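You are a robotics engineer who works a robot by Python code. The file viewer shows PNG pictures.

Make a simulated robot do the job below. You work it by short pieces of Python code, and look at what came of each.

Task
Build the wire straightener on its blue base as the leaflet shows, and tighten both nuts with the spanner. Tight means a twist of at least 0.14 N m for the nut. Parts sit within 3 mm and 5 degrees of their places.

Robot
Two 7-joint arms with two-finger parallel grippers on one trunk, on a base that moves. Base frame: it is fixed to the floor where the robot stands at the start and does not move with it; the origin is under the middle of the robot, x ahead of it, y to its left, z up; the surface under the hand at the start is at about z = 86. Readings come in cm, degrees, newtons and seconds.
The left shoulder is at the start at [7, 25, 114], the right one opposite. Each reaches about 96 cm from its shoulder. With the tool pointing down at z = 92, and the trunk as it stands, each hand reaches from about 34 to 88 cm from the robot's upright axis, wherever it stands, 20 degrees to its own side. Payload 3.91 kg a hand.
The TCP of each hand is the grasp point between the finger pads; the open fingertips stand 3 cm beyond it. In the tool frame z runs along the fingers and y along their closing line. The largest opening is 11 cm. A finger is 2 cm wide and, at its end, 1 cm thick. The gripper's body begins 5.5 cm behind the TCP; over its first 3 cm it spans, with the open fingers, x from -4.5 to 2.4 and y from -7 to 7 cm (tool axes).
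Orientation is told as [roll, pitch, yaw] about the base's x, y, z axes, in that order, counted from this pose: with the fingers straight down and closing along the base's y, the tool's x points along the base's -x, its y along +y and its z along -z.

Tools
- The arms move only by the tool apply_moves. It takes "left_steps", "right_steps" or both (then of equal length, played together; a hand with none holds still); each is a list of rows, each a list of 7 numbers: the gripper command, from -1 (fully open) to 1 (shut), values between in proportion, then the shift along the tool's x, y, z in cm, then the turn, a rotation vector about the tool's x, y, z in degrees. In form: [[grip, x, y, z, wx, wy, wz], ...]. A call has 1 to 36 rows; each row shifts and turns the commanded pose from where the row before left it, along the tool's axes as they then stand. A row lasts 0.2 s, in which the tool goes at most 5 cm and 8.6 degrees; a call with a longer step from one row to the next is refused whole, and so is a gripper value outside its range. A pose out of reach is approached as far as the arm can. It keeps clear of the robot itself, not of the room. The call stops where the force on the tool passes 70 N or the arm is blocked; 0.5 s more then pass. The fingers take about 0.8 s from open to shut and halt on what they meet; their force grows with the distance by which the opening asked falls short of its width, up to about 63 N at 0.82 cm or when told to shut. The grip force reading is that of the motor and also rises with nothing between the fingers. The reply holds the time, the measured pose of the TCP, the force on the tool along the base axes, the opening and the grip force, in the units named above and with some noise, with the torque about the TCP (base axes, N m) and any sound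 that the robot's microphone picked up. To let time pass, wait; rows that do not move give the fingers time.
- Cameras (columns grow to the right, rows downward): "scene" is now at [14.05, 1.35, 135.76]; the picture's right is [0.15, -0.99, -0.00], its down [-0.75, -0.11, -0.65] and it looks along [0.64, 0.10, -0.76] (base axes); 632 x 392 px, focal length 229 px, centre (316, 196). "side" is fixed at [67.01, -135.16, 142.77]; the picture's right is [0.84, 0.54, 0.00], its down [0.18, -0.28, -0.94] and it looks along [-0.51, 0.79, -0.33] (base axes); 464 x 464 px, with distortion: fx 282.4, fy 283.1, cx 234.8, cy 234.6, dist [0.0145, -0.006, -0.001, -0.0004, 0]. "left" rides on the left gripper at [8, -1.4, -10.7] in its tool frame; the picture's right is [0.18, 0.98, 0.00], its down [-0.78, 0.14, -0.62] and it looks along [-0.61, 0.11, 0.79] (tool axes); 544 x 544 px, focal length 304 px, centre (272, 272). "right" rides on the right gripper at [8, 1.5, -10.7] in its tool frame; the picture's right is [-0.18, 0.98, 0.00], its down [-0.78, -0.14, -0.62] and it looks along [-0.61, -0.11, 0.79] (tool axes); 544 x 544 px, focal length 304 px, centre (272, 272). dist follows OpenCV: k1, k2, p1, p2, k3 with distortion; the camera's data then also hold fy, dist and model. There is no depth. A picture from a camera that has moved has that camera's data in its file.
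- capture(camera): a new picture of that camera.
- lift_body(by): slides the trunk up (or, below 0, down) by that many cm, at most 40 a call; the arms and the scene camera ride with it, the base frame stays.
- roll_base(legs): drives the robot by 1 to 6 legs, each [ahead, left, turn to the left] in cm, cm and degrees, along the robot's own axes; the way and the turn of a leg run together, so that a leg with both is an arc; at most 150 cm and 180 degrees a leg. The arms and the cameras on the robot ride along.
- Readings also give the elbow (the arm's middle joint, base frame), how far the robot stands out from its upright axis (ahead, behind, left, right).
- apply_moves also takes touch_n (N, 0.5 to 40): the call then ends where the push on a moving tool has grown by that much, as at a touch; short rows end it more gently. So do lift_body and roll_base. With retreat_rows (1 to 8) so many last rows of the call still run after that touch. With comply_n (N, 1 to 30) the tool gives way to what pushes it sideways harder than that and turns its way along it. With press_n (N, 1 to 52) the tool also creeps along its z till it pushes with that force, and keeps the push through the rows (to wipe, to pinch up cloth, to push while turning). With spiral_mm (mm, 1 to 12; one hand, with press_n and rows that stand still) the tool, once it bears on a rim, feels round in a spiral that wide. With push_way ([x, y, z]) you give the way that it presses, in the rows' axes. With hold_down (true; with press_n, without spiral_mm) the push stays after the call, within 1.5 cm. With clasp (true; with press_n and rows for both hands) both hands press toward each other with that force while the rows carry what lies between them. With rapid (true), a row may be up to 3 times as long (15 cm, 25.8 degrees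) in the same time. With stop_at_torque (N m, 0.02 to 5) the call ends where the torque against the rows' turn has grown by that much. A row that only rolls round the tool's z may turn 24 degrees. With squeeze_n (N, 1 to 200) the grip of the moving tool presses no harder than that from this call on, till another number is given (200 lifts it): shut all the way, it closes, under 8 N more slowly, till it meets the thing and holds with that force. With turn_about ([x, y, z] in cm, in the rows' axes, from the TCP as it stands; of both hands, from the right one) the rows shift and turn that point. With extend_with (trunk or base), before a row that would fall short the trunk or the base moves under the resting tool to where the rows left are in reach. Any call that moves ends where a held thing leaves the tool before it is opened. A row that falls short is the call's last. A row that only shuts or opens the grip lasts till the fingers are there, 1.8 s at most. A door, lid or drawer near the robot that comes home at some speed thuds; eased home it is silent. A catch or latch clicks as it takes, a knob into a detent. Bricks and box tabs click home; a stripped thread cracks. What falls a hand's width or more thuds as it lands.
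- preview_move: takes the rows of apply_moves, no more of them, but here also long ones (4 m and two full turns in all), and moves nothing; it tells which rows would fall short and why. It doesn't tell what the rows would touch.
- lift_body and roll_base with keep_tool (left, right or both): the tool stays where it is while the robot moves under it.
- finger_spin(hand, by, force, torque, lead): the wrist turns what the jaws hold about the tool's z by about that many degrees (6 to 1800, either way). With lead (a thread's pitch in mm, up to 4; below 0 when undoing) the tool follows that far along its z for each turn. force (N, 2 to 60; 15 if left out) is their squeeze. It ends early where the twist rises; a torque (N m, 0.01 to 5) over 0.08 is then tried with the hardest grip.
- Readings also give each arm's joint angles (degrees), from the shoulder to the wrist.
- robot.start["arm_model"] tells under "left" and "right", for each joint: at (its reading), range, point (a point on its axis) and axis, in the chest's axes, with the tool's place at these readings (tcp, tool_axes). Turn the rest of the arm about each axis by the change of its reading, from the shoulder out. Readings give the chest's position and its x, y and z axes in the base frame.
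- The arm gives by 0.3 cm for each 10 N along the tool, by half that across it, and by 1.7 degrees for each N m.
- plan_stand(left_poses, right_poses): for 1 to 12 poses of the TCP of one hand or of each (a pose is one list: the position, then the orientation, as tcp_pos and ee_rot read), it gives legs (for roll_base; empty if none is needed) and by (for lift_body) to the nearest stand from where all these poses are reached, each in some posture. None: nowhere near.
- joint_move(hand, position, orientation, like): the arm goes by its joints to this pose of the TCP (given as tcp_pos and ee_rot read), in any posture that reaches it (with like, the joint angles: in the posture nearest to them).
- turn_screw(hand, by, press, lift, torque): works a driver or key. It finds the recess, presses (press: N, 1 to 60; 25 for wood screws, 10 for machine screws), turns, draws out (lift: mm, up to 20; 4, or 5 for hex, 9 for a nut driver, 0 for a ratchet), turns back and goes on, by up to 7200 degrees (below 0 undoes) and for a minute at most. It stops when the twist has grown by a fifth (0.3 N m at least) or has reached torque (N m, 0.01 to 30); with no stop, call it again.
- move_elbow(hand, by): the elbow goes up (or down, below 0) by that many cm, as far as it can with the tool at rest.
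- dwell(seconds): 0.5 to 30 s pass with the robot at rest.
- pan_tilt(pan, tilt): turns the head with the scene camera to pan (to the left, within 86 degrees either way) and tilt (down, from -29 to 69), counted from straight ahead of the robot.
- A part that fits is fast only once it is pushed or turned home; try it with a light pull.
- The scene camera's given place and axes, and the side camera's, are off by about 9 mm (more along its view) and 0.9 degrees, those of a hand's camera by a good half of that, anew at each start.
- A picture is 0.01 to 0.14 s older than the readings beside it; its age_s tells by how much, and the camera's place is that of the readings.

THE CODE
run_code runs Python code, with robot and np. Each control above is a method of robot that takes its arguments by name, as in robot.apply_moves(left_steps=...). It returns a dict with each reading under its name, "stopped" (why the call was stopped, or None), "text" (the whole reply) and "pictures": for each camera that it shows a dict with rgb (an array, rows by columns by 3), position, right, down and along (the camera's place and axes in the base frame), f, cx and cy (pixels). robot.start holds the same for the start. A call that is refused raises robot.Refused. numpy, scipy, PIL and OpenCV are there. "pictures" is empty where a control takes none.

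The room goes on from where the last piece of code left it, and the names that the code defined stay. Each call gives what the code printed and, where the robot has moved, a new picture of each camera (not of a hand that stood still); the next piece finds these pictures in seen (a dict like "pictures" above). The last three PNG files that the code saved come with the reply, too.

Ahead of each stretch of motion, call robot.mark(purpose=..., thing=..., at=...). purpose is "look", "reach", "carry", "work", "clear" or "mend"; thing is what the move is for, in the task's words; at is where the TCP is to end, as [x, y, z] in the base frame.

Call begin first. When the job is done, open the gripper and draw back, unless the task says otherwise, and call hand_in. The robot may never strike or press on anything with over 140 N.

Request:
begin()

```text
The code runs in /workdir/runs/start0.
clock: 0.0
left_tcp_pos: [59.7, 26.97, 117.15]
left_ee_rot: [0.0, 0.0, 0.0]
left_wrist_force: [0.0, 0.1, -0.4]
left_ft_torque: [-0.02, 0.0, 0.0]
left_opening: 10.99
left_grasp_force: 0.0
left_joint angles: [100.9, 43.8, -71.9, 90.8, -81.1, 115.3, -129.7]
left_elbow: [36.22, 51.19, 120.3]
right_tcp_pos: [40.58, -12.55, 113.19]
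right_ee_rot: [0.0, 0.1, 0.0]
right_wrist_force: [0.6, 0.6, -0.1]
right_ft_torque: [0.01, -0.05, 0.0]
right_opening: 11.0
right_grasp_force: 0.1
right_joint angles: [92.6, 34.0, -59.9, 123.8, -69.4, 114.4, -85.1]
right_elbow: [40.94, -46.01, 116.35]
trunk travel left (down, up): [-57.5, 36.5]
robot x, y, heading: [0.34, 0.04, 0.3]
stands out: [65.6, 29.0, 59.6, 54.0]
chest position: [0.49, 0.19, 114.04]
chest axes: [[1.0, 0.0, -0.004], [0.0, 1.0, -0.0004], [0.004, 0.0004, 1.0]]
head pan, tilt: [8.6, 49.2]
at 0 s; pictures: scene, right, left, side
```

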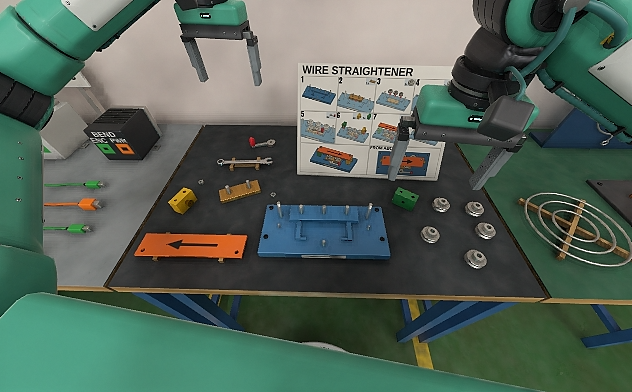

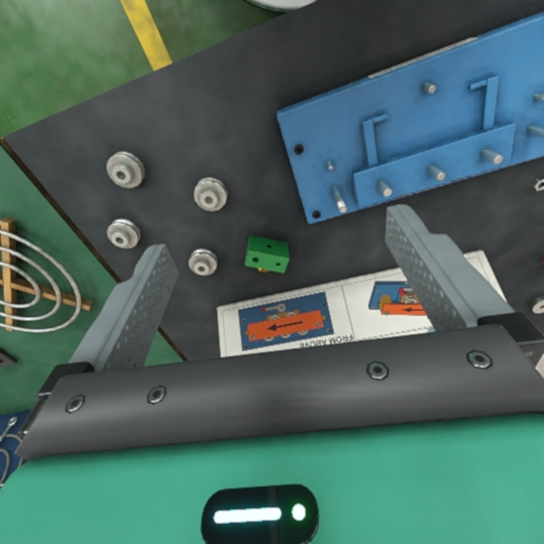

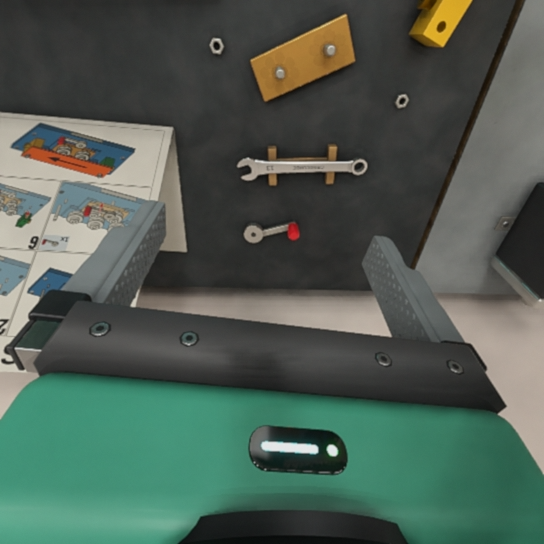

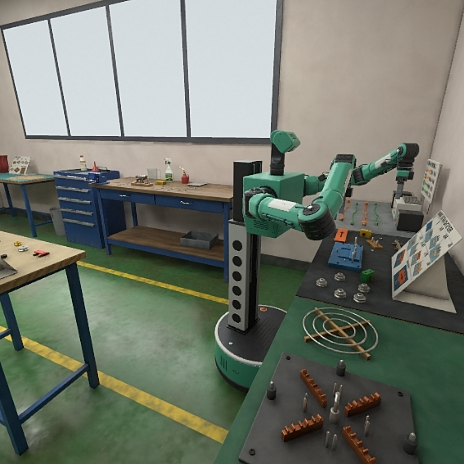

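```python
from PIL import Image
import cv2, os
print(os.getcwd())
S=robot.start
print(S.keys())
P=S['pictures']
for k,v in P.items():
    print(k,{a:(b if a!='rgb' else b.shape) for a,b in v.items()})
def crop(pic,box,sc,name):
    im=Image.fromarray(pic['rgb'] if isinstance(pic,dict) else pic).crop(box)
    im=im.resize((int(im.width*sc),int(im.height*sc)),Image.LANCZOS); im.save(name)
crop(P['scene'],(290,55,460,185),7,'a.png')
crop(P['scene'],(120,120,510,290),3.5,'b.png')
print(S['arm_model'])
```

```text
/workdir/runs/start0
dict_keys(['stopped', 'text', 'clock', 'left_tcp_pos', 'left_ee_rot', 'left_wrist_force', 'left_ft_torque', 'left_opening', 'left_grasp_force', 'left_joint angles', 'left_elbow', 'right_tcp_pos', 'right_ee_rot', 'right_wrist_force', 'right_ft_torque', 'right_opening', 'right_grasp_force', 'right_joint angles', 'right_elbow', 'trunk travel left (down, up)', 'robot x, y, heading', 'stands out', 'chest position', 'chest axes', 'head pan, tilt', 'pictures', 'arm_model'])
scene {'position': array([ 14.05,   1.35, 135.76]), 'right': array([ 1.499e-01, -9.887e-01, -2.000e-04]), 'down': array([-0.751 , -0.1138, -0.6504]), 'along': array([ 0.6431,  0.0977, -0.7596]), 'f': 228.7, 'cx': 316.0, 'cy': 196.0, 'age_s': 0.039, 'rgb': (392, 632, 3)}
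right {'position': array([ 32.45, -11.02, 124.07]), 'right': array([ 0.1775,  0.9841, -0.0015]), 'down': array([ 0.7759, -0.139 ,  0.6154]), 'along': array([ 0.6054, -0.1104, -0.7883]), 'f': 303.8, 'cx': 272.0, 'cy': 272.0, 'age_s': 0.027, 'rgb': (544, 544, 3)}
left {'position': array([ 51.73,  25.53, 128.06]), 'right': array([-0.1784,  0.9839, -0.002 ]), 'down': array([0.7752, 0.1419, 0.6156]), 'along': array([ 0.606 ,  0.1083, -0.788 ]), 'f': 303.8, 'cx': 272.0, 'cy': 272.0, 'age_s': 0.028, 'rgb': (544, 544, 3)}
side {'position': array([  67.01, -135.16,  142.77]), 'right': array([0.8415, 0.5402, 0.    ]), 'down': array([ 0.1789, -0.2787, -0.9436]), 'along': array([-0.5097,  0.794 , -0.3312]), 'f': 282.4, 'cx': 234.8, 'cy': 234.6, 'fy': 283.1, 'dist': array([ 0.0145, -0.006 , -0.001 , -0.0004,  0.    ]), 'model': 'radial', 'age_s': 0.032, 'rgb': (464, 464, 3)}
{'left': {'at': [100.9, 43.82, -71.85, 90.81, -81.07, 115.25, -129.73], 'range': [[-66.0, 170.0], [-23.0, 147.0], [-147.0, 147.0], [2.0, 144.0], [-164.0, 164.0], [-115.0, 115.0], [-172.0, 172.0]], 'point': [[6.55, 17.39, 0.07], [6.55, 24.95, 0.07], [15.04, 33.26, 1.74], [36.04, 51.27, 6.52], [44.28, 44.4, 11.9], [58.76, 26.9, 22.73], [58.79, 26.91, 17.23]], 'axis': [[0.0, -1.0, -0.0004], [-0.193, -0.0004, 0.9812], [-0.7079, -0.6924, -0.1395], [0.395, -0.2244, -0.8909], [-0.5754, 0.6956, -0.4303], [0.7688, 0.6394, 0.0056], [-0.0069, -0.0004, 1.0]], 'slides': [False, False, False, False, False, False, False], 'tcp': [58.89, 26.91, 3.73], 'tool_axes': [[-1.0, -0.0004, -0.0069], [-0.0004, 1.0, 0.0004], [0.0069, 0.0004, -1.0]]}, 'right': {'at': [92.6, 33.97, -59.9, 123.83, -69.44, 114.43, -85.09], 'range': [[-66.0, 170.0], [-23.0, 147.0], [-147.0, 147.0], [2.0, 144.0], [-164.0, 164.0], [-115.0, 115.0], [-172.0, 172.0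]], 'point': [[6.55, -17.49, 0.05], [6.55, -25.05, 0.05], [16.49, -31.75, 0.54], [40.6, -45.96, 2.72], [41.53, -35.35, 8.27], [39.5, -12.54, 18.68], [39.53, -12.53, 13.18]], 'axis': [[0.0, -1.0, -0.0004], [0.0493, 0.0004, -0.9988], [0.8284, -0.5587, 0.0406], [-0.3225, -0.4163, 0.8501], [-0.0807, 0.9069, 0.4135], [-0.9963, -0.0856, -0.0068], [0.0068, 0.0005, -1.0]], 'slides': [False, False, False, False, False, False, False], 'tcp': [39.63, -12.53, -0.32], 'tool_axes': [[-1.0, 0.0, -0.0068], [0.0, 1.0, 0.0005], [0.0068, 0.0005, -1.0]]}}
at 0 s; pictures: a.png, b.png
```

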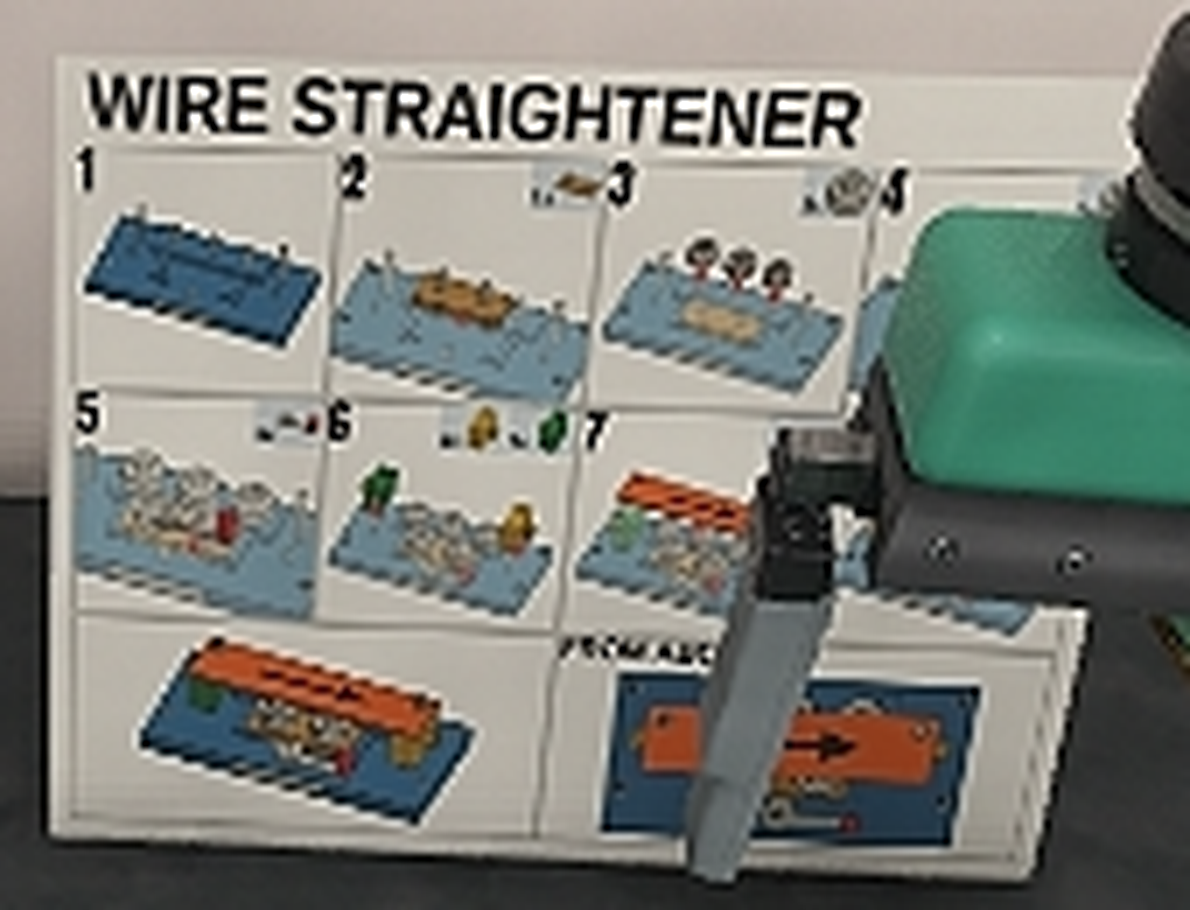

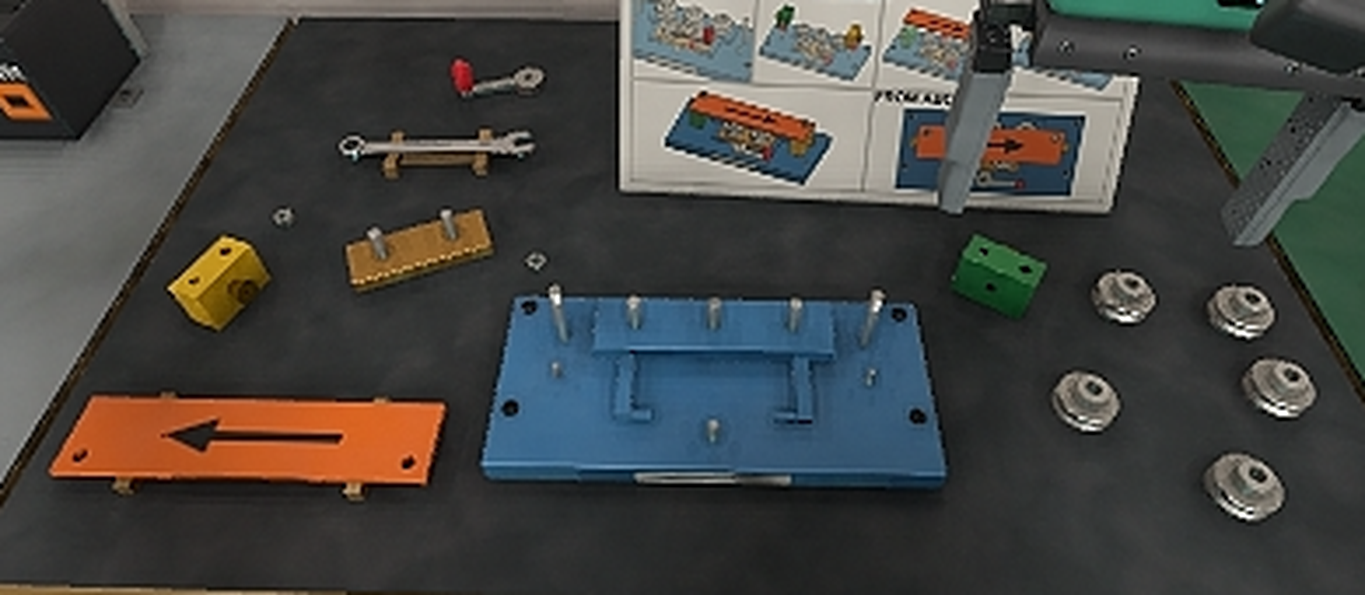

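```python
im=Image.fromarray(P['left']['rgb']).rotate(180); im.save('l.png')
crop(np.array(im),(340,160,544,440),4.5,'a.png')
crop(np.array(im),(60,280,360,544),4,'c.png')
im=Image.fromarray(P['right']['rgb']).rotate(180)
crop(np.array(im),(0,170,460,544),2.8,'b.png')
```

```text
at 0 s; pictures: a.png, c.png, b.png
```

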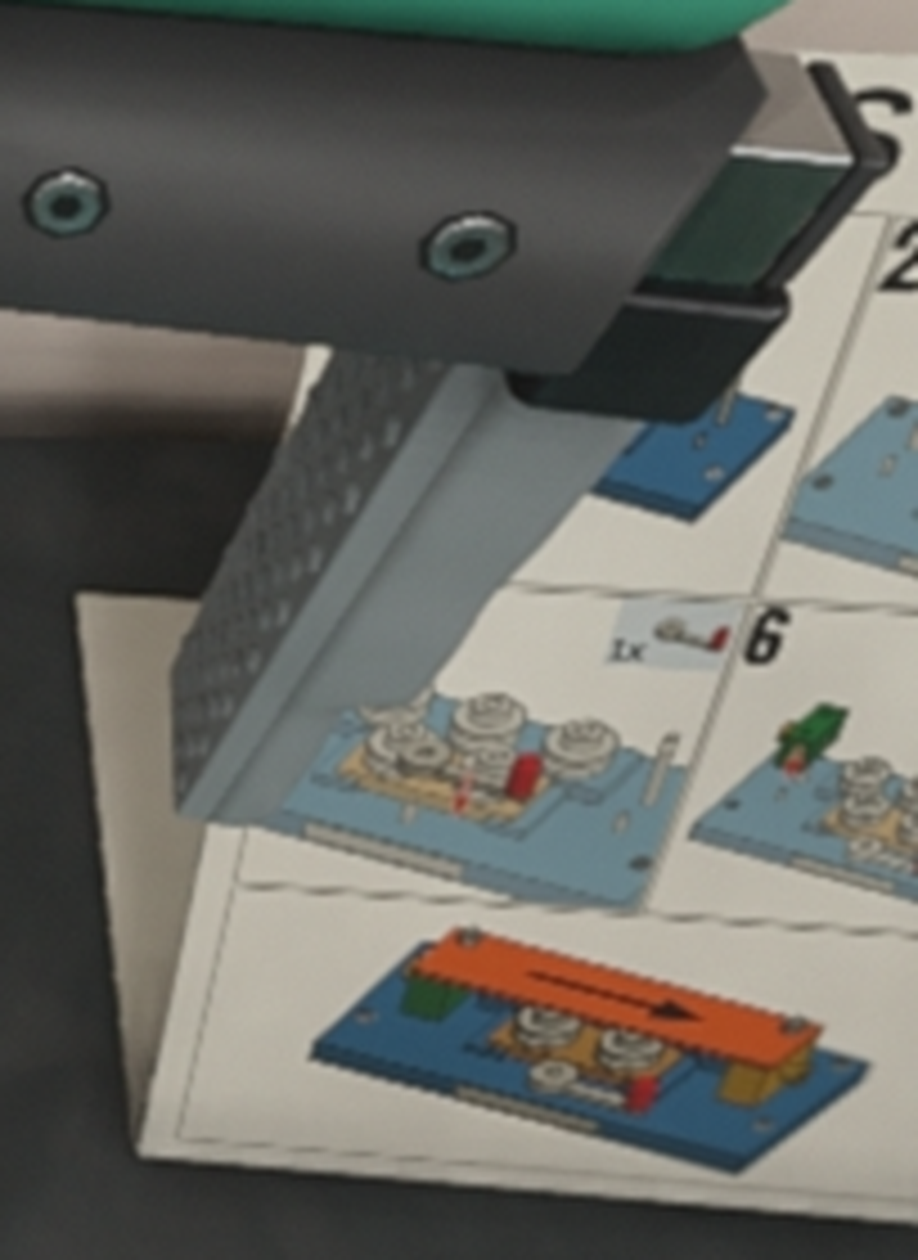

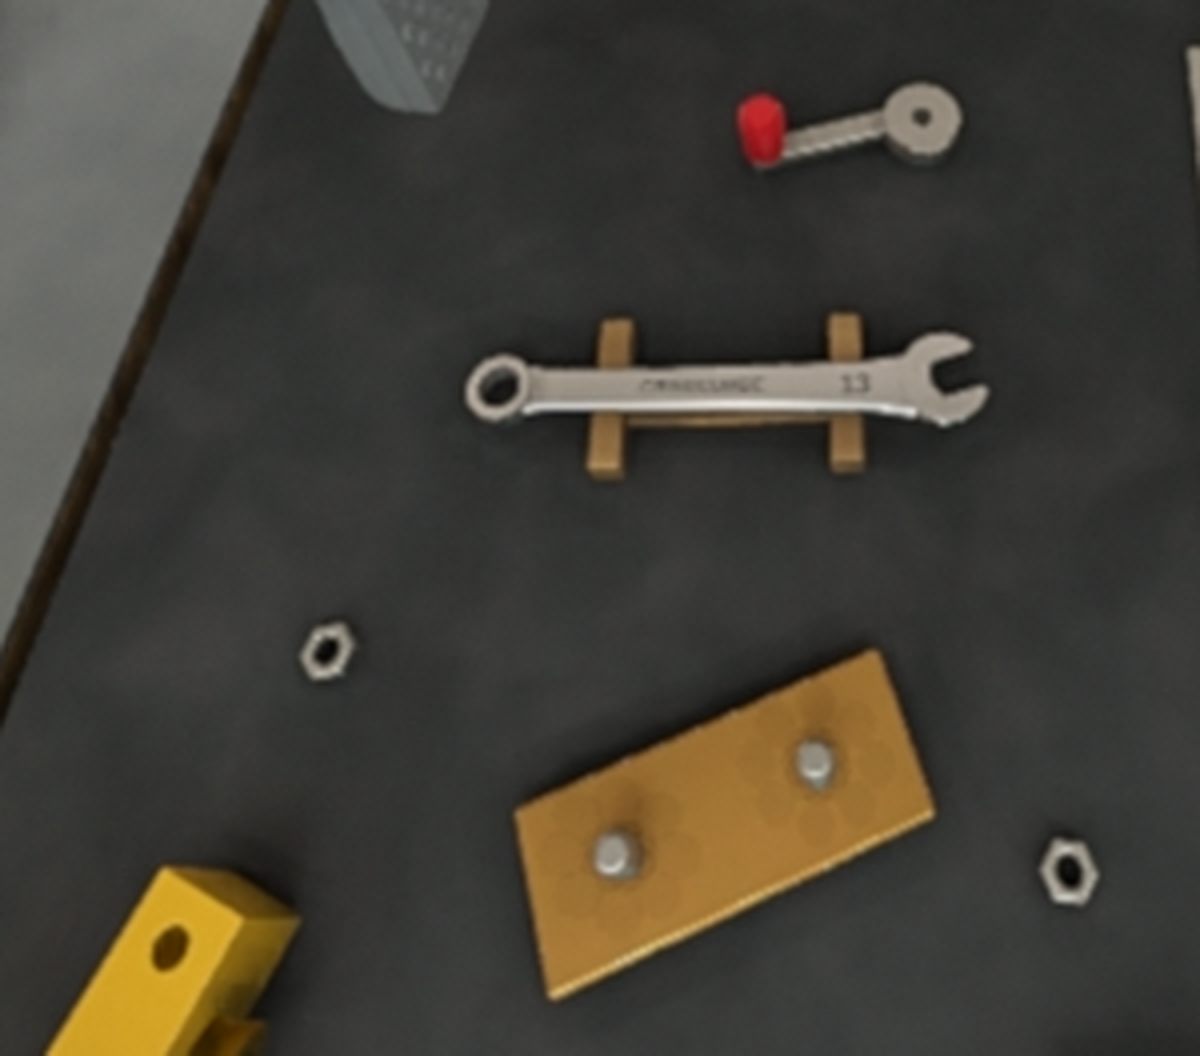

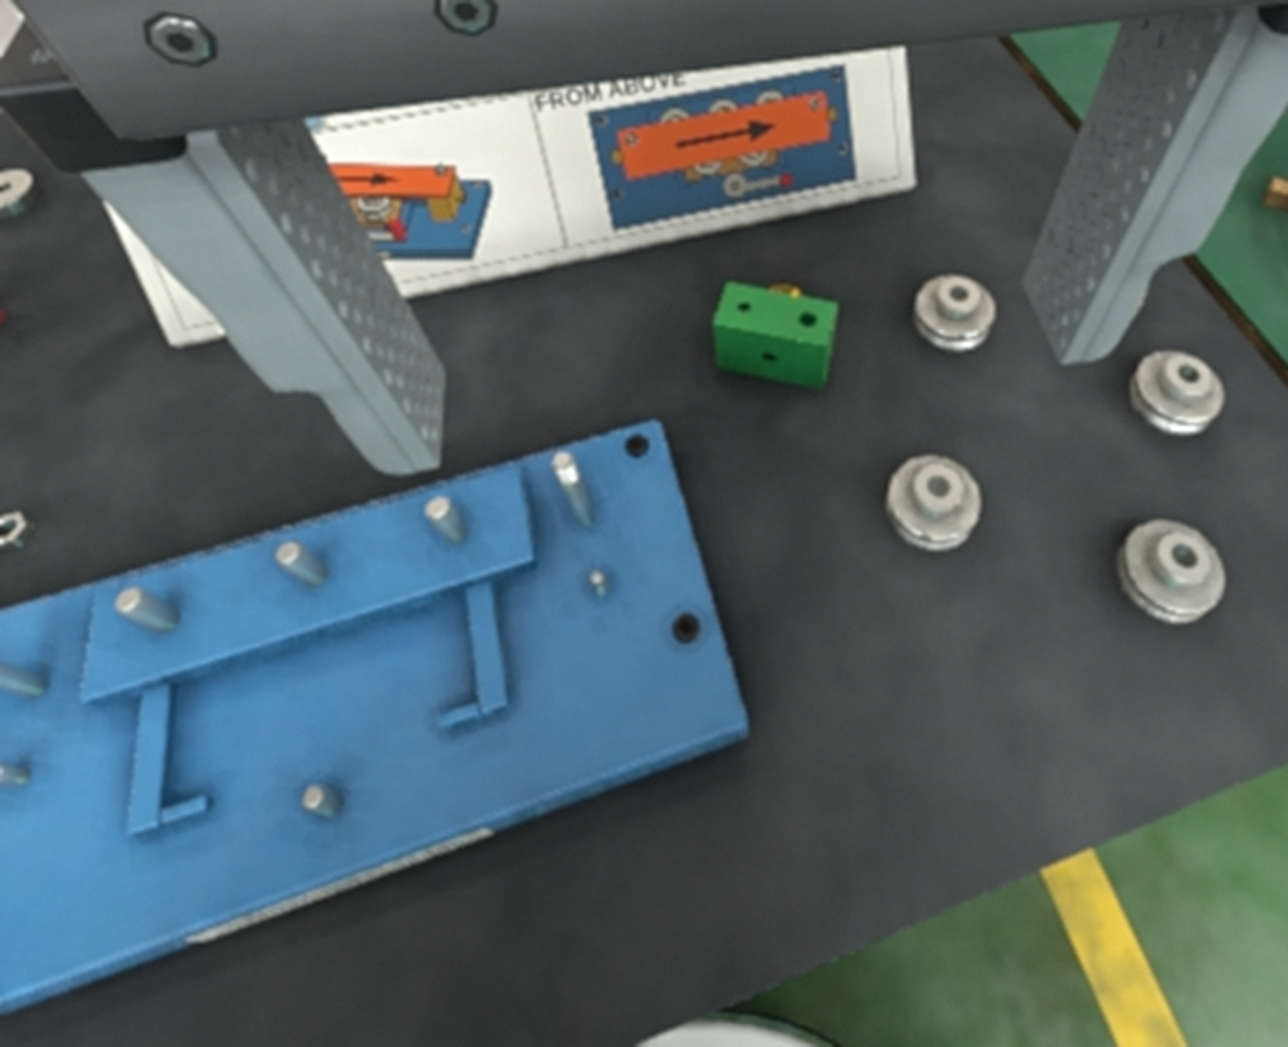

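```python
from scipy.spatial.transform import Rotation as Rot
np.set_printoptions(precision=2,suppress=True,linewidth=150)
def ray(p,u,v):
    d=p['along']+p['right']*(u-p['cx'])/p['f']+p['down']*(v-p['cy'])/p.get('fy',p['f'])
    return np.array(p['position'],float),d/np.linalg.norm(d)
def onz(p,u,v,z):
    o,d=ray(p,u,v); return o+d*(z-o[2])/d[2]
def proj(p,X):
    d=np.array(X,float)-p['position']; w=d@p['along']
    return np.array([p['cx']+p['f']*(d@p['right'])/w,p['cy']+p.get('fy',p['f'])*(d@p['down'])/w])
def tri(*obs):
    A=np.zeros((3,3));b=np.zeros(3);rs=[]
    for p,u,v in obs:
        o,d=ray(p,u,v);M=np.eye(3)-np.outer(d,d);A+=M;b+=M@o;rs.append((o,d,M))
    X=np.linalg.solve(A,b)
    return X,[round(float(np.linalg.norm(M@(X-o))),2) for o,d,M in rs]
sc=P['scene'];L=P['left'];Rr=P['right']
def s(u,v): return (sc,120+u/3.5-.5+.5,120+v/3.5)
def r(u,v): return (Rr,544-(u/2.8),544-(170+v/2.8))
def l(u,v): return (L,544-(60+u/4),544-(280+v/4))
pts={'studR top':(s(877,296),r(563,460)),'pinR':(s(795,302),r(438,507)),'pinM':(s(714,302),r(290,552)),'pinL':(s(633,300),r(130,600)),
'cam pin':(s(713,425),r(315,795)),'screwRB':(s(898,314),r(637,444)),'screwRF':(s(917,415),r(685,628)),'dowelR':(s(871,373),r(597,578)),
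'rol1':(s(1131,284),r(958,294)),'rol2':(s(1250,298),r(1188,373)),'rol3':(s(1093,388),r(938,486)),'rol5':(s(1255,474),r(1184,555)),
'green h1':(s(984,252),r(744,306)),'green h2':(s(1025,269),r(808,319)),
'nutA':(s(283,215),l(327,650)),'nutB':(s(535,260),l(1069,871)),'slp1':(s(374,232),l(612,853)),'slp2':(s(447,213),l(815,760)),'lever hub':(s(529,76),l(922,117)),'knob':(s(461,65),l(760,113)),'ring':(s(352,146),l(498,386)),'yel h':(s(225,251),l(170,947)),
'leafBR':(s(1112,211),r(915,187)),'leafBL':(s(620,190),r(173,345))}
for k,v in pts.items(): print(k,*tri(*v))
for k,(u,v) in {'table FL':(107,286),'table FR':(549,299),'table BL':(203,125),'cover':(191,245),'rol4':(487,228)}.items(): print(k,onz(sc,u,v,86))
```

```text
studR top [48.31 -6.19 94.41] [0.05, 0.05]
pinR [48.09 -1.03 92.87] [0.18, 0.18]
pinM [47.33  4.4  92.75] [0.2, 0.2]
pinL [46.52  9.82 92.86] [0.27, 0.27]
cam pin [39.39  3.37 90.36] [0.17, 0.17]
screwRB [51.41 -8.69 88.95] [0.02, 0.02]
screwRF [42.96 -9.79 89.05] [0.1, 0.1]
dowelR [45.25 -6.6  89.92] [0.07, 0.07]
rol1 [ 56.84 -25.9   89.17] [0.13, 0.13]
rol2 [ 41.8  -22.76 105.7 ] [0.83, 0.83]
rol3 [ 46.9  -21.58  89.13] [0.01, 0.01]
rol5 [ 42.33 -31.1   88.39] [0.07, 0.07]
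green h1 [ 56.57 -14.61  91.16] [0.08, 0.08]
green h2 [ 55.41 -17.5   91.01] [0.04, 0.04]
nutA [55.06 41.49 87.91] [0.02, 0.02]
nutB [53.82 19.7  87.33] [0.08, 0.08]
slp1 [51.96 31.41 90.74] [0.05, 0.05]
slp2 [54.84 26.74 90.57] [0.16, 0.16]
lever hub [76.18 26.7  88.04] [0.35, 0.35]
knob [73.83 32.35 90.41] [0.36, 0.36]
ring [63.07 38.83 88.89] [0.15, 0.15]
yel h [48.27 41.31 90.99] [0.12, 0.12]
leafBR [ 64.09 -25.67  89.72] [0.16, 0.16]
leafBL [61.89 14.28 87.98] [0.17, 0.17]
table FL [24.37 48.22 86.  ]
table FR [ 35.68 -44.07  86.  ]
table BL [85.64 56.82 86.  ]
cover [36.21 35.33 86.  ]
rol4 [ 52.07 -37.11  86.  ]
at 0 s; pictures: none, as the robot has not moved
```

```python
sd=P['side']
crop(sd,(300,190,464,330),7,'a.png')
BL=np.array([61.0,14.3,86.5]);
print(onz(sc,297,174.5,86.5),onz(sc,438,180.5,86.5))
print(onz(Rr,*r(173,345)[1:],86.5),onz(Rr,*r(915,187)[1:],86.5))
print(onz(L,544-(340+138/4.5),544-(160+1155/4.5),86.5))
print(tri((sc,297,174.5),(L,544-(340+138/4.5),544-(160+1155/4.5))))
print(tri((sc,298,63),(sd,431,211)),tri((sc,298,63),(sd,439,211)))
print(tri((sc,438,180.5),(sd,391,297)))
```

```text
[63.51 14.79 86.5 ] [ 67.33 -27.7   86.5 ]
[62.88 15.17 86.5 ] [ 67.22 -26.95  86.5 ]
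[63.07 14.81 86.5 ]
(array([63.06, 14.78, 86.83]), [0.13, 0.13])
(array([ 74.99,  14.97, 112.44]), [1.5, 1.5]) (array([ 77.73,  15.66, 112.1 ]), [0.88, 0.88])
(array([ 66.71, -27.56,  86.73]), [0.27, 0.27])
at 0 s; pictures: a.png
```

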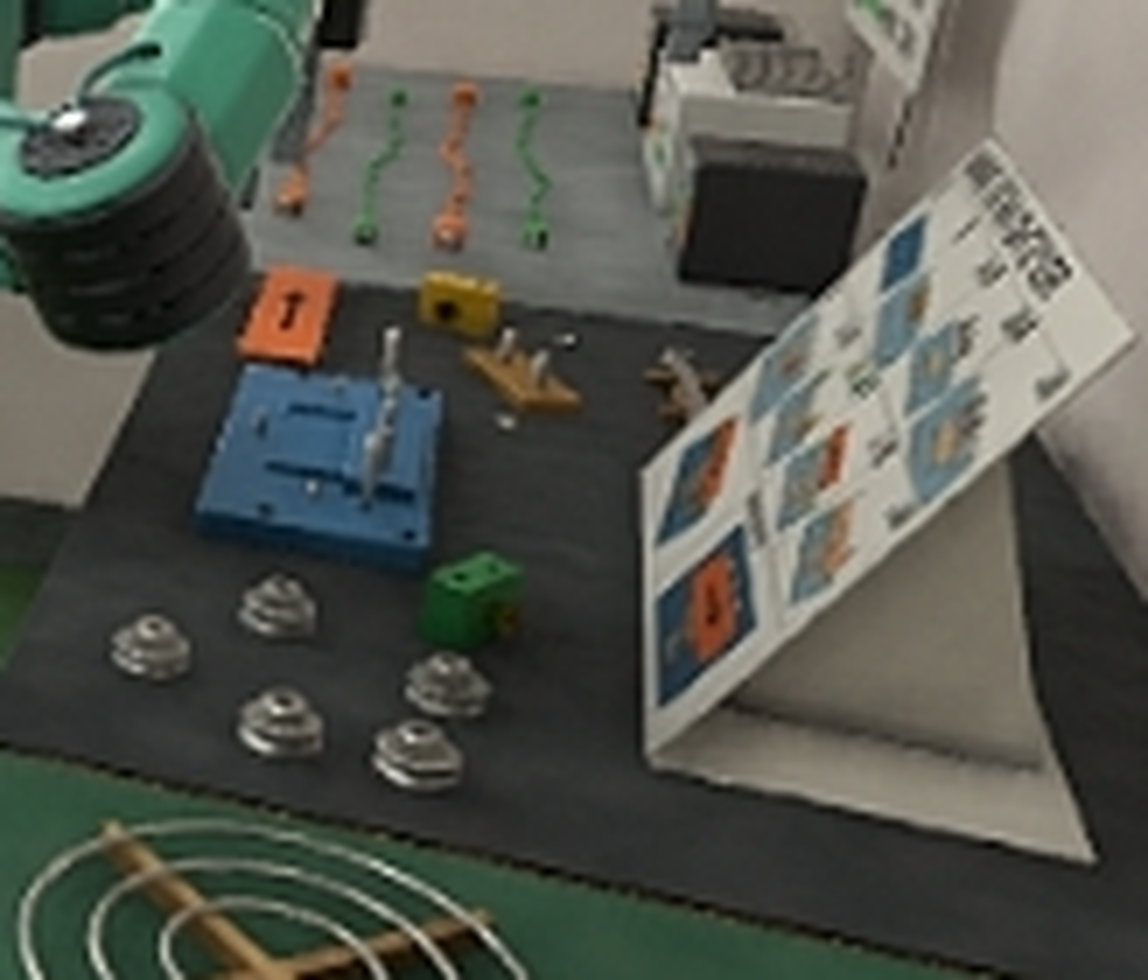

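```python
from scipy.spatial.transform import Slerp
R0=np.diag([-1.,1,-1])
def Rm(rpy): return Rot.from_euler('xyz',rpy,degrees=True).as_matrix()@R0
def rpy(R): return Rot.from_matrix(R@R0).as_euler('xyz',degrees=True)
last=S
def pose(h,res=None):
    res=res or last
    return np.array(res[h+'_tcp_pos'],float),Rm(res[h+'_ee_rot'])
CAM={}
for h in ('left','right'):
    p,R=pose(h);c=P[h]
    Rc=np.column_stack([c['right'],c['down'],c['along']])
    CAM[h]=(R.T@(c['position']-p),R.T@Rc)
    print(h,CAM[h])
def camat(h,p,R):
    t,Rc=CAM[h];M=R@Rc
    return dict(position=p+R@t,right=M[:,0],down=M[:,1],along=M[:,2],f=303.8,cx=272.,cy=272.)
lf=[(63,14.8,86.6),(67,-27.4,86.6),(79,16.3,112),(83,-26,112),(68,15.2,94.5),(72,-27,94.5)]
for pos,e in [((64,-9,113),(0,-33,12)),((64,-8,114),(0,-38,10)),((62,-8,113),(-5,-38,12)),((63,-8,114),(5,-38,12))]:
    c=camat('right',np.array(pos,float),Rm(e)); print(pos,e,c['position'],[proj(c,x).round().tolist() for x in lf])
```

```text
left (array([  7.97,  -1.44, -10.91]), array([[ 0.18, -0.78, -0.61],
       [ 0.98,  0.14,  0.11],
       [ 0.  , -0.62,  0.79]]))
right (array([  8.15,   1.53, -10.87]), array([[-0.18, -0.77, -0.61],
       [ 0.98, -0.14, -0.11],
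       [ 0.  , -0.62,  0.79]]))
(64, -9, 113) (0, -33, 12) [ 51.21 -10.15 117.67] [[545.0, -77.0], [1.0, -20.0], [514.0, 293.0], [91.0, 337.0], [533.0, 60.0], [34.0, 111.0]]
(64, -8, 114) (0, -38, 10) [ 50.82  -8.77 117.55] [[559.0, -152.0], [-34.0, -56.0], [508.0, 265.0], [91.0, 315.0], [538.0, 13.0], [14.0, 89.0]]
(62, -8, 113) (-5, -38, 12) [ 48.77  -8.29 116.41] [[579.0, -102.0], [15.0, -27.0], [507.0, 292.0], [107.0, 312.0], [549.0, 54.0], [50.0, 104.0]]
(63, -8, 114) (5, -38, 12) [ 50.   -10.17 117.62] [[490.0, -97.0], [-75.0, -49.0], [468.0, 262.0], [68.0, 331.0], [481.0, 41.0], [-19.0, 100.0]]
at 0 s; pictures: none, as the robot has not moved
```

```python
def mkrows(p0,R0_,way,grip,vmax=4.0,wmax=7.5):
    """way: list of (p,R[,grip]); straight pieces"""
    rows=[];p=np.array(p0,float);R=R0_.copy()
    for w in way:
        p1=np.array(w[0],float);R1=w[1];g=w[2] if len(w)>2 and w[2] is not None else grip;grip=g
        vm=w[3] if len(w)>3 else vmax
        rv=Rot.from_matrix(R.T@R1).as_rotvec()
        n=max(1,int(np.ceil(max(np.linalg.norm(p1-p)/vm,np.degrees(np.linalg.norm(rv))/wmax)-1e-6)))
        dp=(p1-p)/n
        for i in range(n):
            rows.append([g,*(R.T@dp),*np.degrees(rv/n)]);R=R@Rot.from_rotvec(rv/n).as_matrix()
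        p=p1
    return [[float(x) for x in r_] for r_ in rows]
A=np.array([63,14.8,86.6]);ex=np.array([4,-42.2,0]);ey=np.array([16,1.5,25.4])
def show(pos,e,name):
    c=camat('right',np.array(pos,float),Rm(e));im=P['right']['rgb'].copy()
    for a in (0,.25,.5,.75,1): cv2.line(im,tuple(proj(c,A+a*ex).astype(int).tolist()),tuple(proj(c,A+a*ex+ey).astype(int).tolist()),(255,0,0))
    for b in (0,.33,.62,.9,1): cv2.line(im,tuple(proj(c,A+b*ey).astype(int).tolist()),tuple(proj(c,A+b*ey+ex).astype(int).tolist()),(255,0,0))
    return im
Image.fromarray(np.hstack([show((63,-8,116),(-3,-40,12),0),show((62,-8,119),(-3,-36,12),0)])).save('a.png')
rows=mkrows(*pose('right'),[((63,-8,116),Rm((-3,-40,12)))],-1)
print(robot.preview_move(right_steps=rows)['text'])
```

```text
every row is in reach
at 0 s; pictures: scene, side, a.png
```

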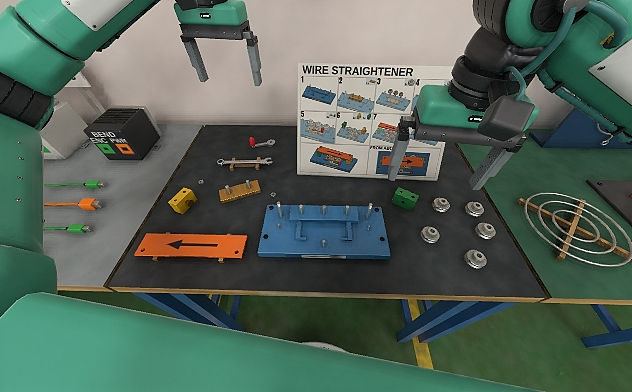

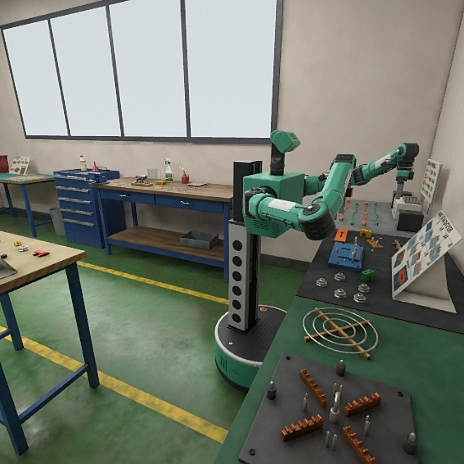

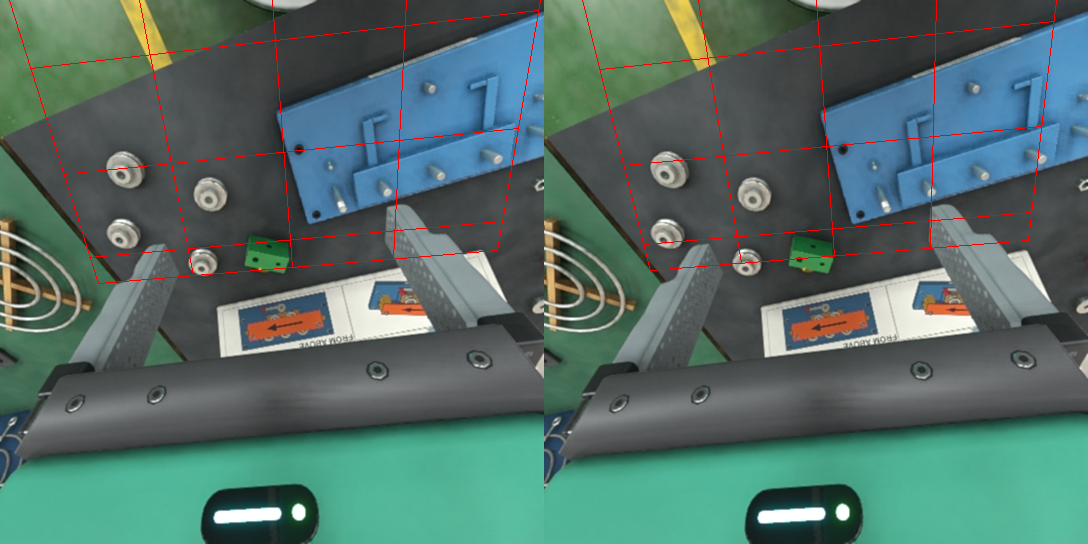

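```python
LOG=[]
def rd(res,h):
    return f"{h} t={res['clock']} pos={res[h+'_tcp_pos']} rot={res[h+'_ee_rot']} F={res[h+'_wrist_force']} T={res[h+'_ft_torque']} open={res[h+'_opening']} gf={res[h+'_grasp_force']} J={res[h+'_joint angles']} stopped={res['stopped']}"
GR={'left':-1,'right':-1}
def go(h,way,start=None,vmax=4.0,wmax=7.5,hold=0,quiet=False,**kw):
    global last
    p,R=start if start is not None else pose(h)
    rows=mkrows(p,R,way,GR[h],vmax,wmax)
    rows+= [[rows[-1][0],0,0,0,0,0,0]]*hold
    res=robot.apply_moves(**{h+'_steps':rows},**kw);last=res;GR[h]=rows[-1][0]
    LOG.append(res)
    if not quiet: print(rd(res,h))
    return res
robot.mark(purpose='look',thing='leaflet',at=[65.5,-7,114.5])
res=go('right',[((65.5,-7,114.5),Rm((-3,-37,12)))])
print(res['text'])
lp=robot.capture(camera='right')
print(lp.keys())
```

```text
right t=2.0 pos=[65.4, -6.82, 114.63] rot=[-3.1, -36.8, 12.1] F=[-0.7, -0.1, 0.4] T=[0.01, -0.01, 0.0] open=11.0 gf=0.1 J=[102.1, 28.8, -81.2, 101.2, -110.5, 86.8, -119.1] stopped=None
clock: 2.0
left_tcp_pos: [59.69, 27.01, 117.17]
left_ee_rot: [0.0, 0.0, 0.0]
left_wrist_force: [0.5, 0.2, -0.5]
left_ft_torque: [-0.01, 0.01, -0.02]
left_opening: 10.99
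left_grasp_force: 0.1
left_joint angles: [101.0, 43.8, -71.8, 90.8, -81.0, 115.3, -129.8]
left_elbow: [36.22, 51.19, 120.3]
right_tcp_pos: [65.4, -6.82, 114.63]
right_ee_rot: [-3.1, -36.8, 12.1]
right_wrist_force: [-0.7, -0.1, 0.4]
right_ft_torque: [0.01, -0.01, 0.0]
right_opening: 11.0
right_grasp_force: 0.1
right_joint angles: [102.1, 28.8, -81.2, 101.2, -110.5, 86.8, -119.1]
right_elbow: [42.03, -42.49, 121.7]
right joints allow a turn about the tool's z of: [310.0, -50.0]
trunk travel left (down, up): [-57.5, 36.5]
robot x, y, heading: [0.34, 0.04, 0.3]
stands out: [69.1, 29.0, 59.6, 49.6]
chest position: [0.58, 0.05, 113.95]
chest axes: [[1.0, 0.0, -0.004], [0.0, 1.0, -0.0005], [0.004, 0.0005, 1.0]]
head pan, tilt: [8.6, 49.2]
dict_keys(['stopped', 'text', 'taken', 'pictures'])
at 2 s; pictures: scene, right, side
```

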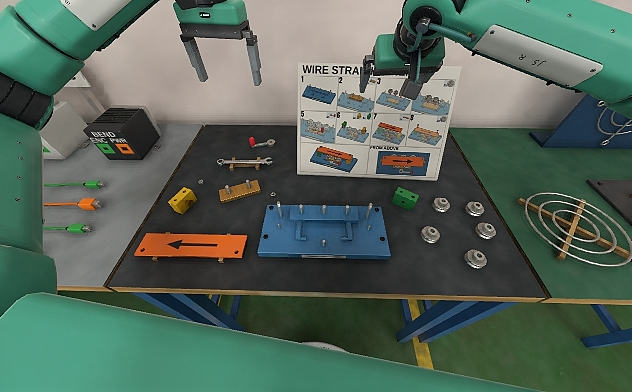

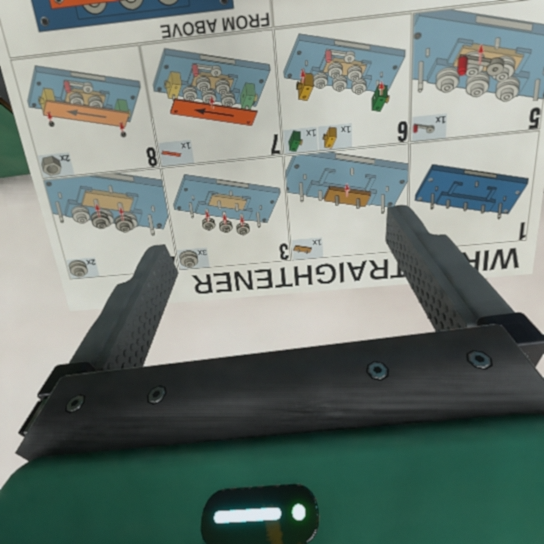

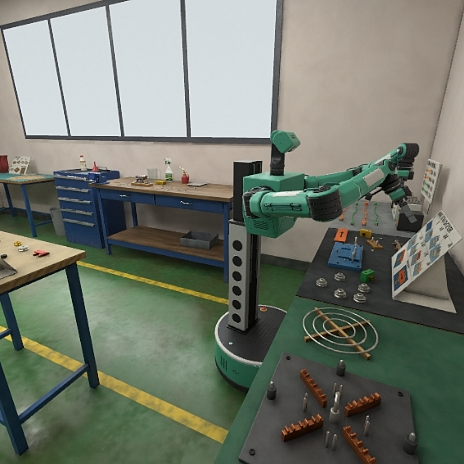

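```python
def cap(cam,n=6):
    ps=[robot.capture(camera=cam)['pictures'][cam] for i in range(n)]
    q=dict(ps[0])
    q['rgb']=np.clip(np.mean([p['rgb'].astype(float) for p in ps],0)+.5,0,255).astype(np.uint8)
    for k in ('position','right','down','along'): q[k]=np.mean([p[k] for p in ps],0)
    q['sd']=np.std([p['position'] for p in ps],0)
    return q
LF=cap('right',8);print(LF['sd'])
im=np.array(Image.fromarray(LF['rgb']).rotate(180))
def sharp(im,a=0.8,s=1.0):
    f=im.astype(float);return np.clip(f+a*(f-cv2.GaussianBlur(f,(0,0),s)),0,255).astype(np.uint8)
im=sharp(im)
crop(im,(0,275,275,544),5,'a.png');crop(im,(255,255,544,544),5,'b.png')
SC1=cap('scene',8)
```

```text
[0. 0. 0.]
at 2 s; pictures: a.png, b.png
```

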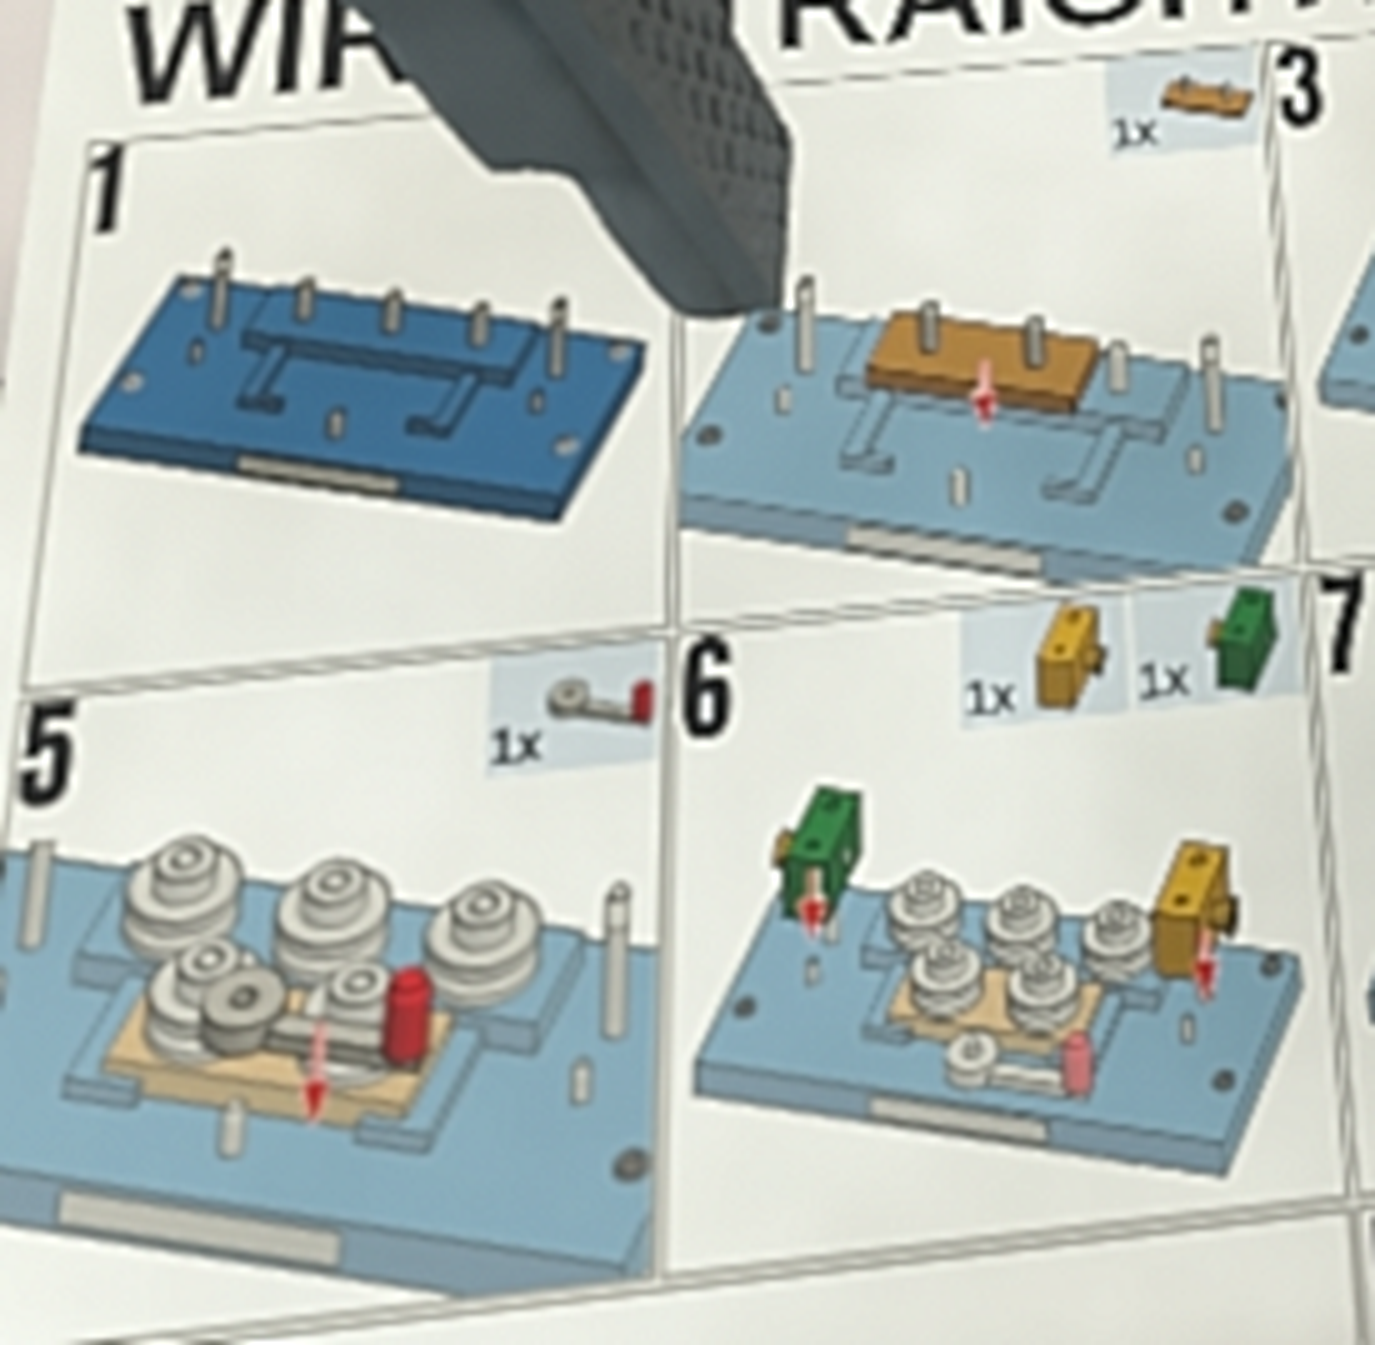

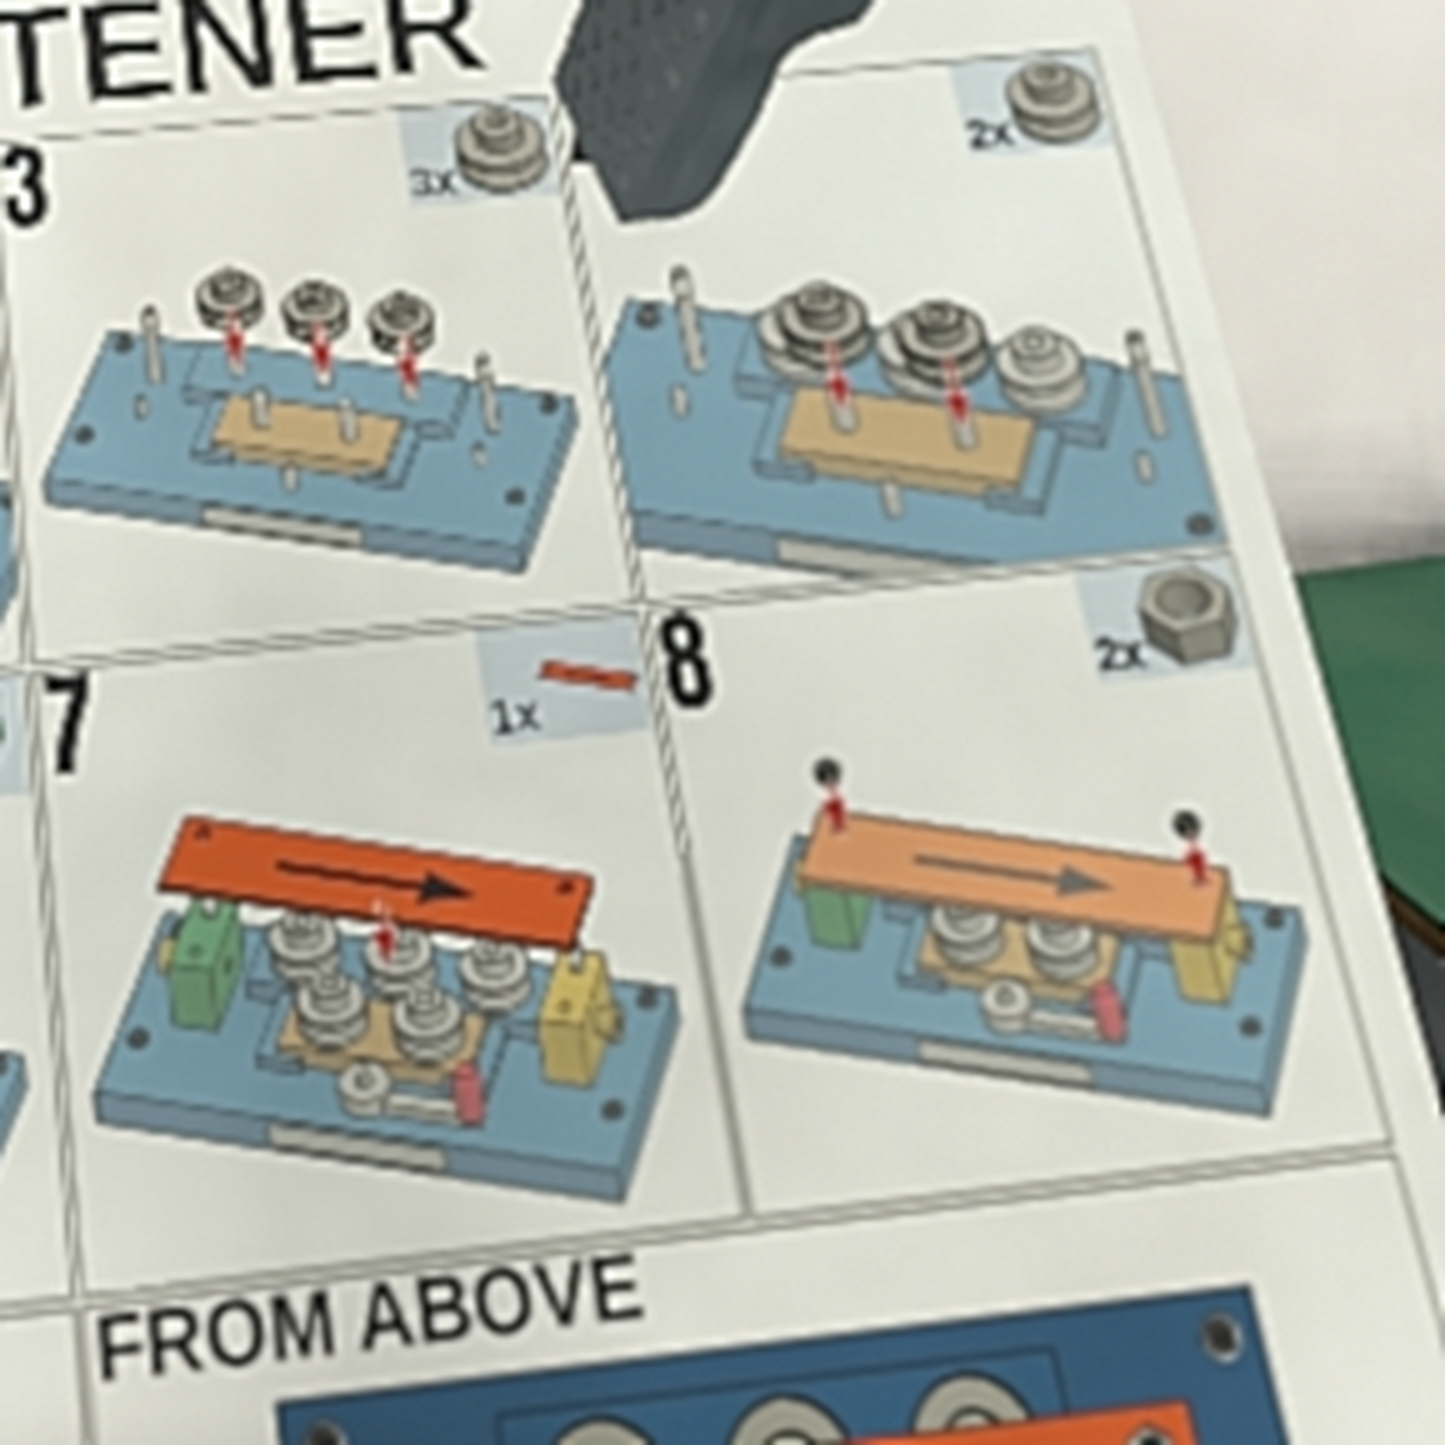

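```python
from PIL import ImageDraw
def projN(p,X):
    d=np.asarray(X,float)-p['position']; w=d@p['along']
    return np.stack([p['cx']+p['f']*(d@p['right'])/w,p['cy']+p.get('fy',p['f'])*(d@p['down'])/w],-1)
def ortho(p,c,z,hw,hh,ppc=60,yaw=0,grid=1,name=None,sh=True):
    """top view: picture up = +x(yaw), right = -y"""
    a=np.radians(yaw);ex=np.array([np.cos(a),np.sin(a),0]);ey=np.array([-np.sin(a),np.cos(a),0])
    W=int(2*hw*ppc);H=int(2*hh*ppc)
    uu,vv=np.meshgrid(np.arange(W)+.5,np.arange(H)+.5)
    X=np.array([c[0],c[1],z])+((H/2-vv)/ppc)[...,None]*ex+((W/2-uu)/ppc)[...,None]*ey
    q=projN(p,X)-.5
    src=sharp(p['rgb']) if sh else p['rgb']
    im=Image.fromarray(cv2.remap(src,q[...,0].astype('f4'),q[...,1].astype('f4'),cv2.INTER_CUBIC))
    if grid:
        d=ImageDraw.Draw(im)
        for i in np.arange(-int(hw),int(hw)+.01,grid):
            for j in np.arange(-int(hh),int(hh)+.01,grid):
                u=W/2-i*ppc;v=H/2-j*ppc
                d.line([u-3,v,u+3,v],fill=(255,0,255));d.line([u,v-3,u,v+3],fill=(255,0,255))
            d.text((W/2-i*ppc+2,2),f'{i:g}',fill=(255,255,0))
        for j in np.arange(-int(hh),int(hh)+.01,grid): d.text((2,H/2-j*ppc),f'{j:g}',fill=(255,255,0))
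    if name: im.save(name)
    return im
L0=cap('left',8)
ortho(L0,(53.4,29),87.6,7,5,80,yaw=30,name='a.png')
ortho(P['right'],(44.5,4),88.6,15,9,45,yaw=8,name='b.png')
ortho(SC1,(44.5,4),88.6,15,9,45,yaw=8,name='c.png')
```

```text
at 2 s; pictures: a.png, b.png, c.png
```

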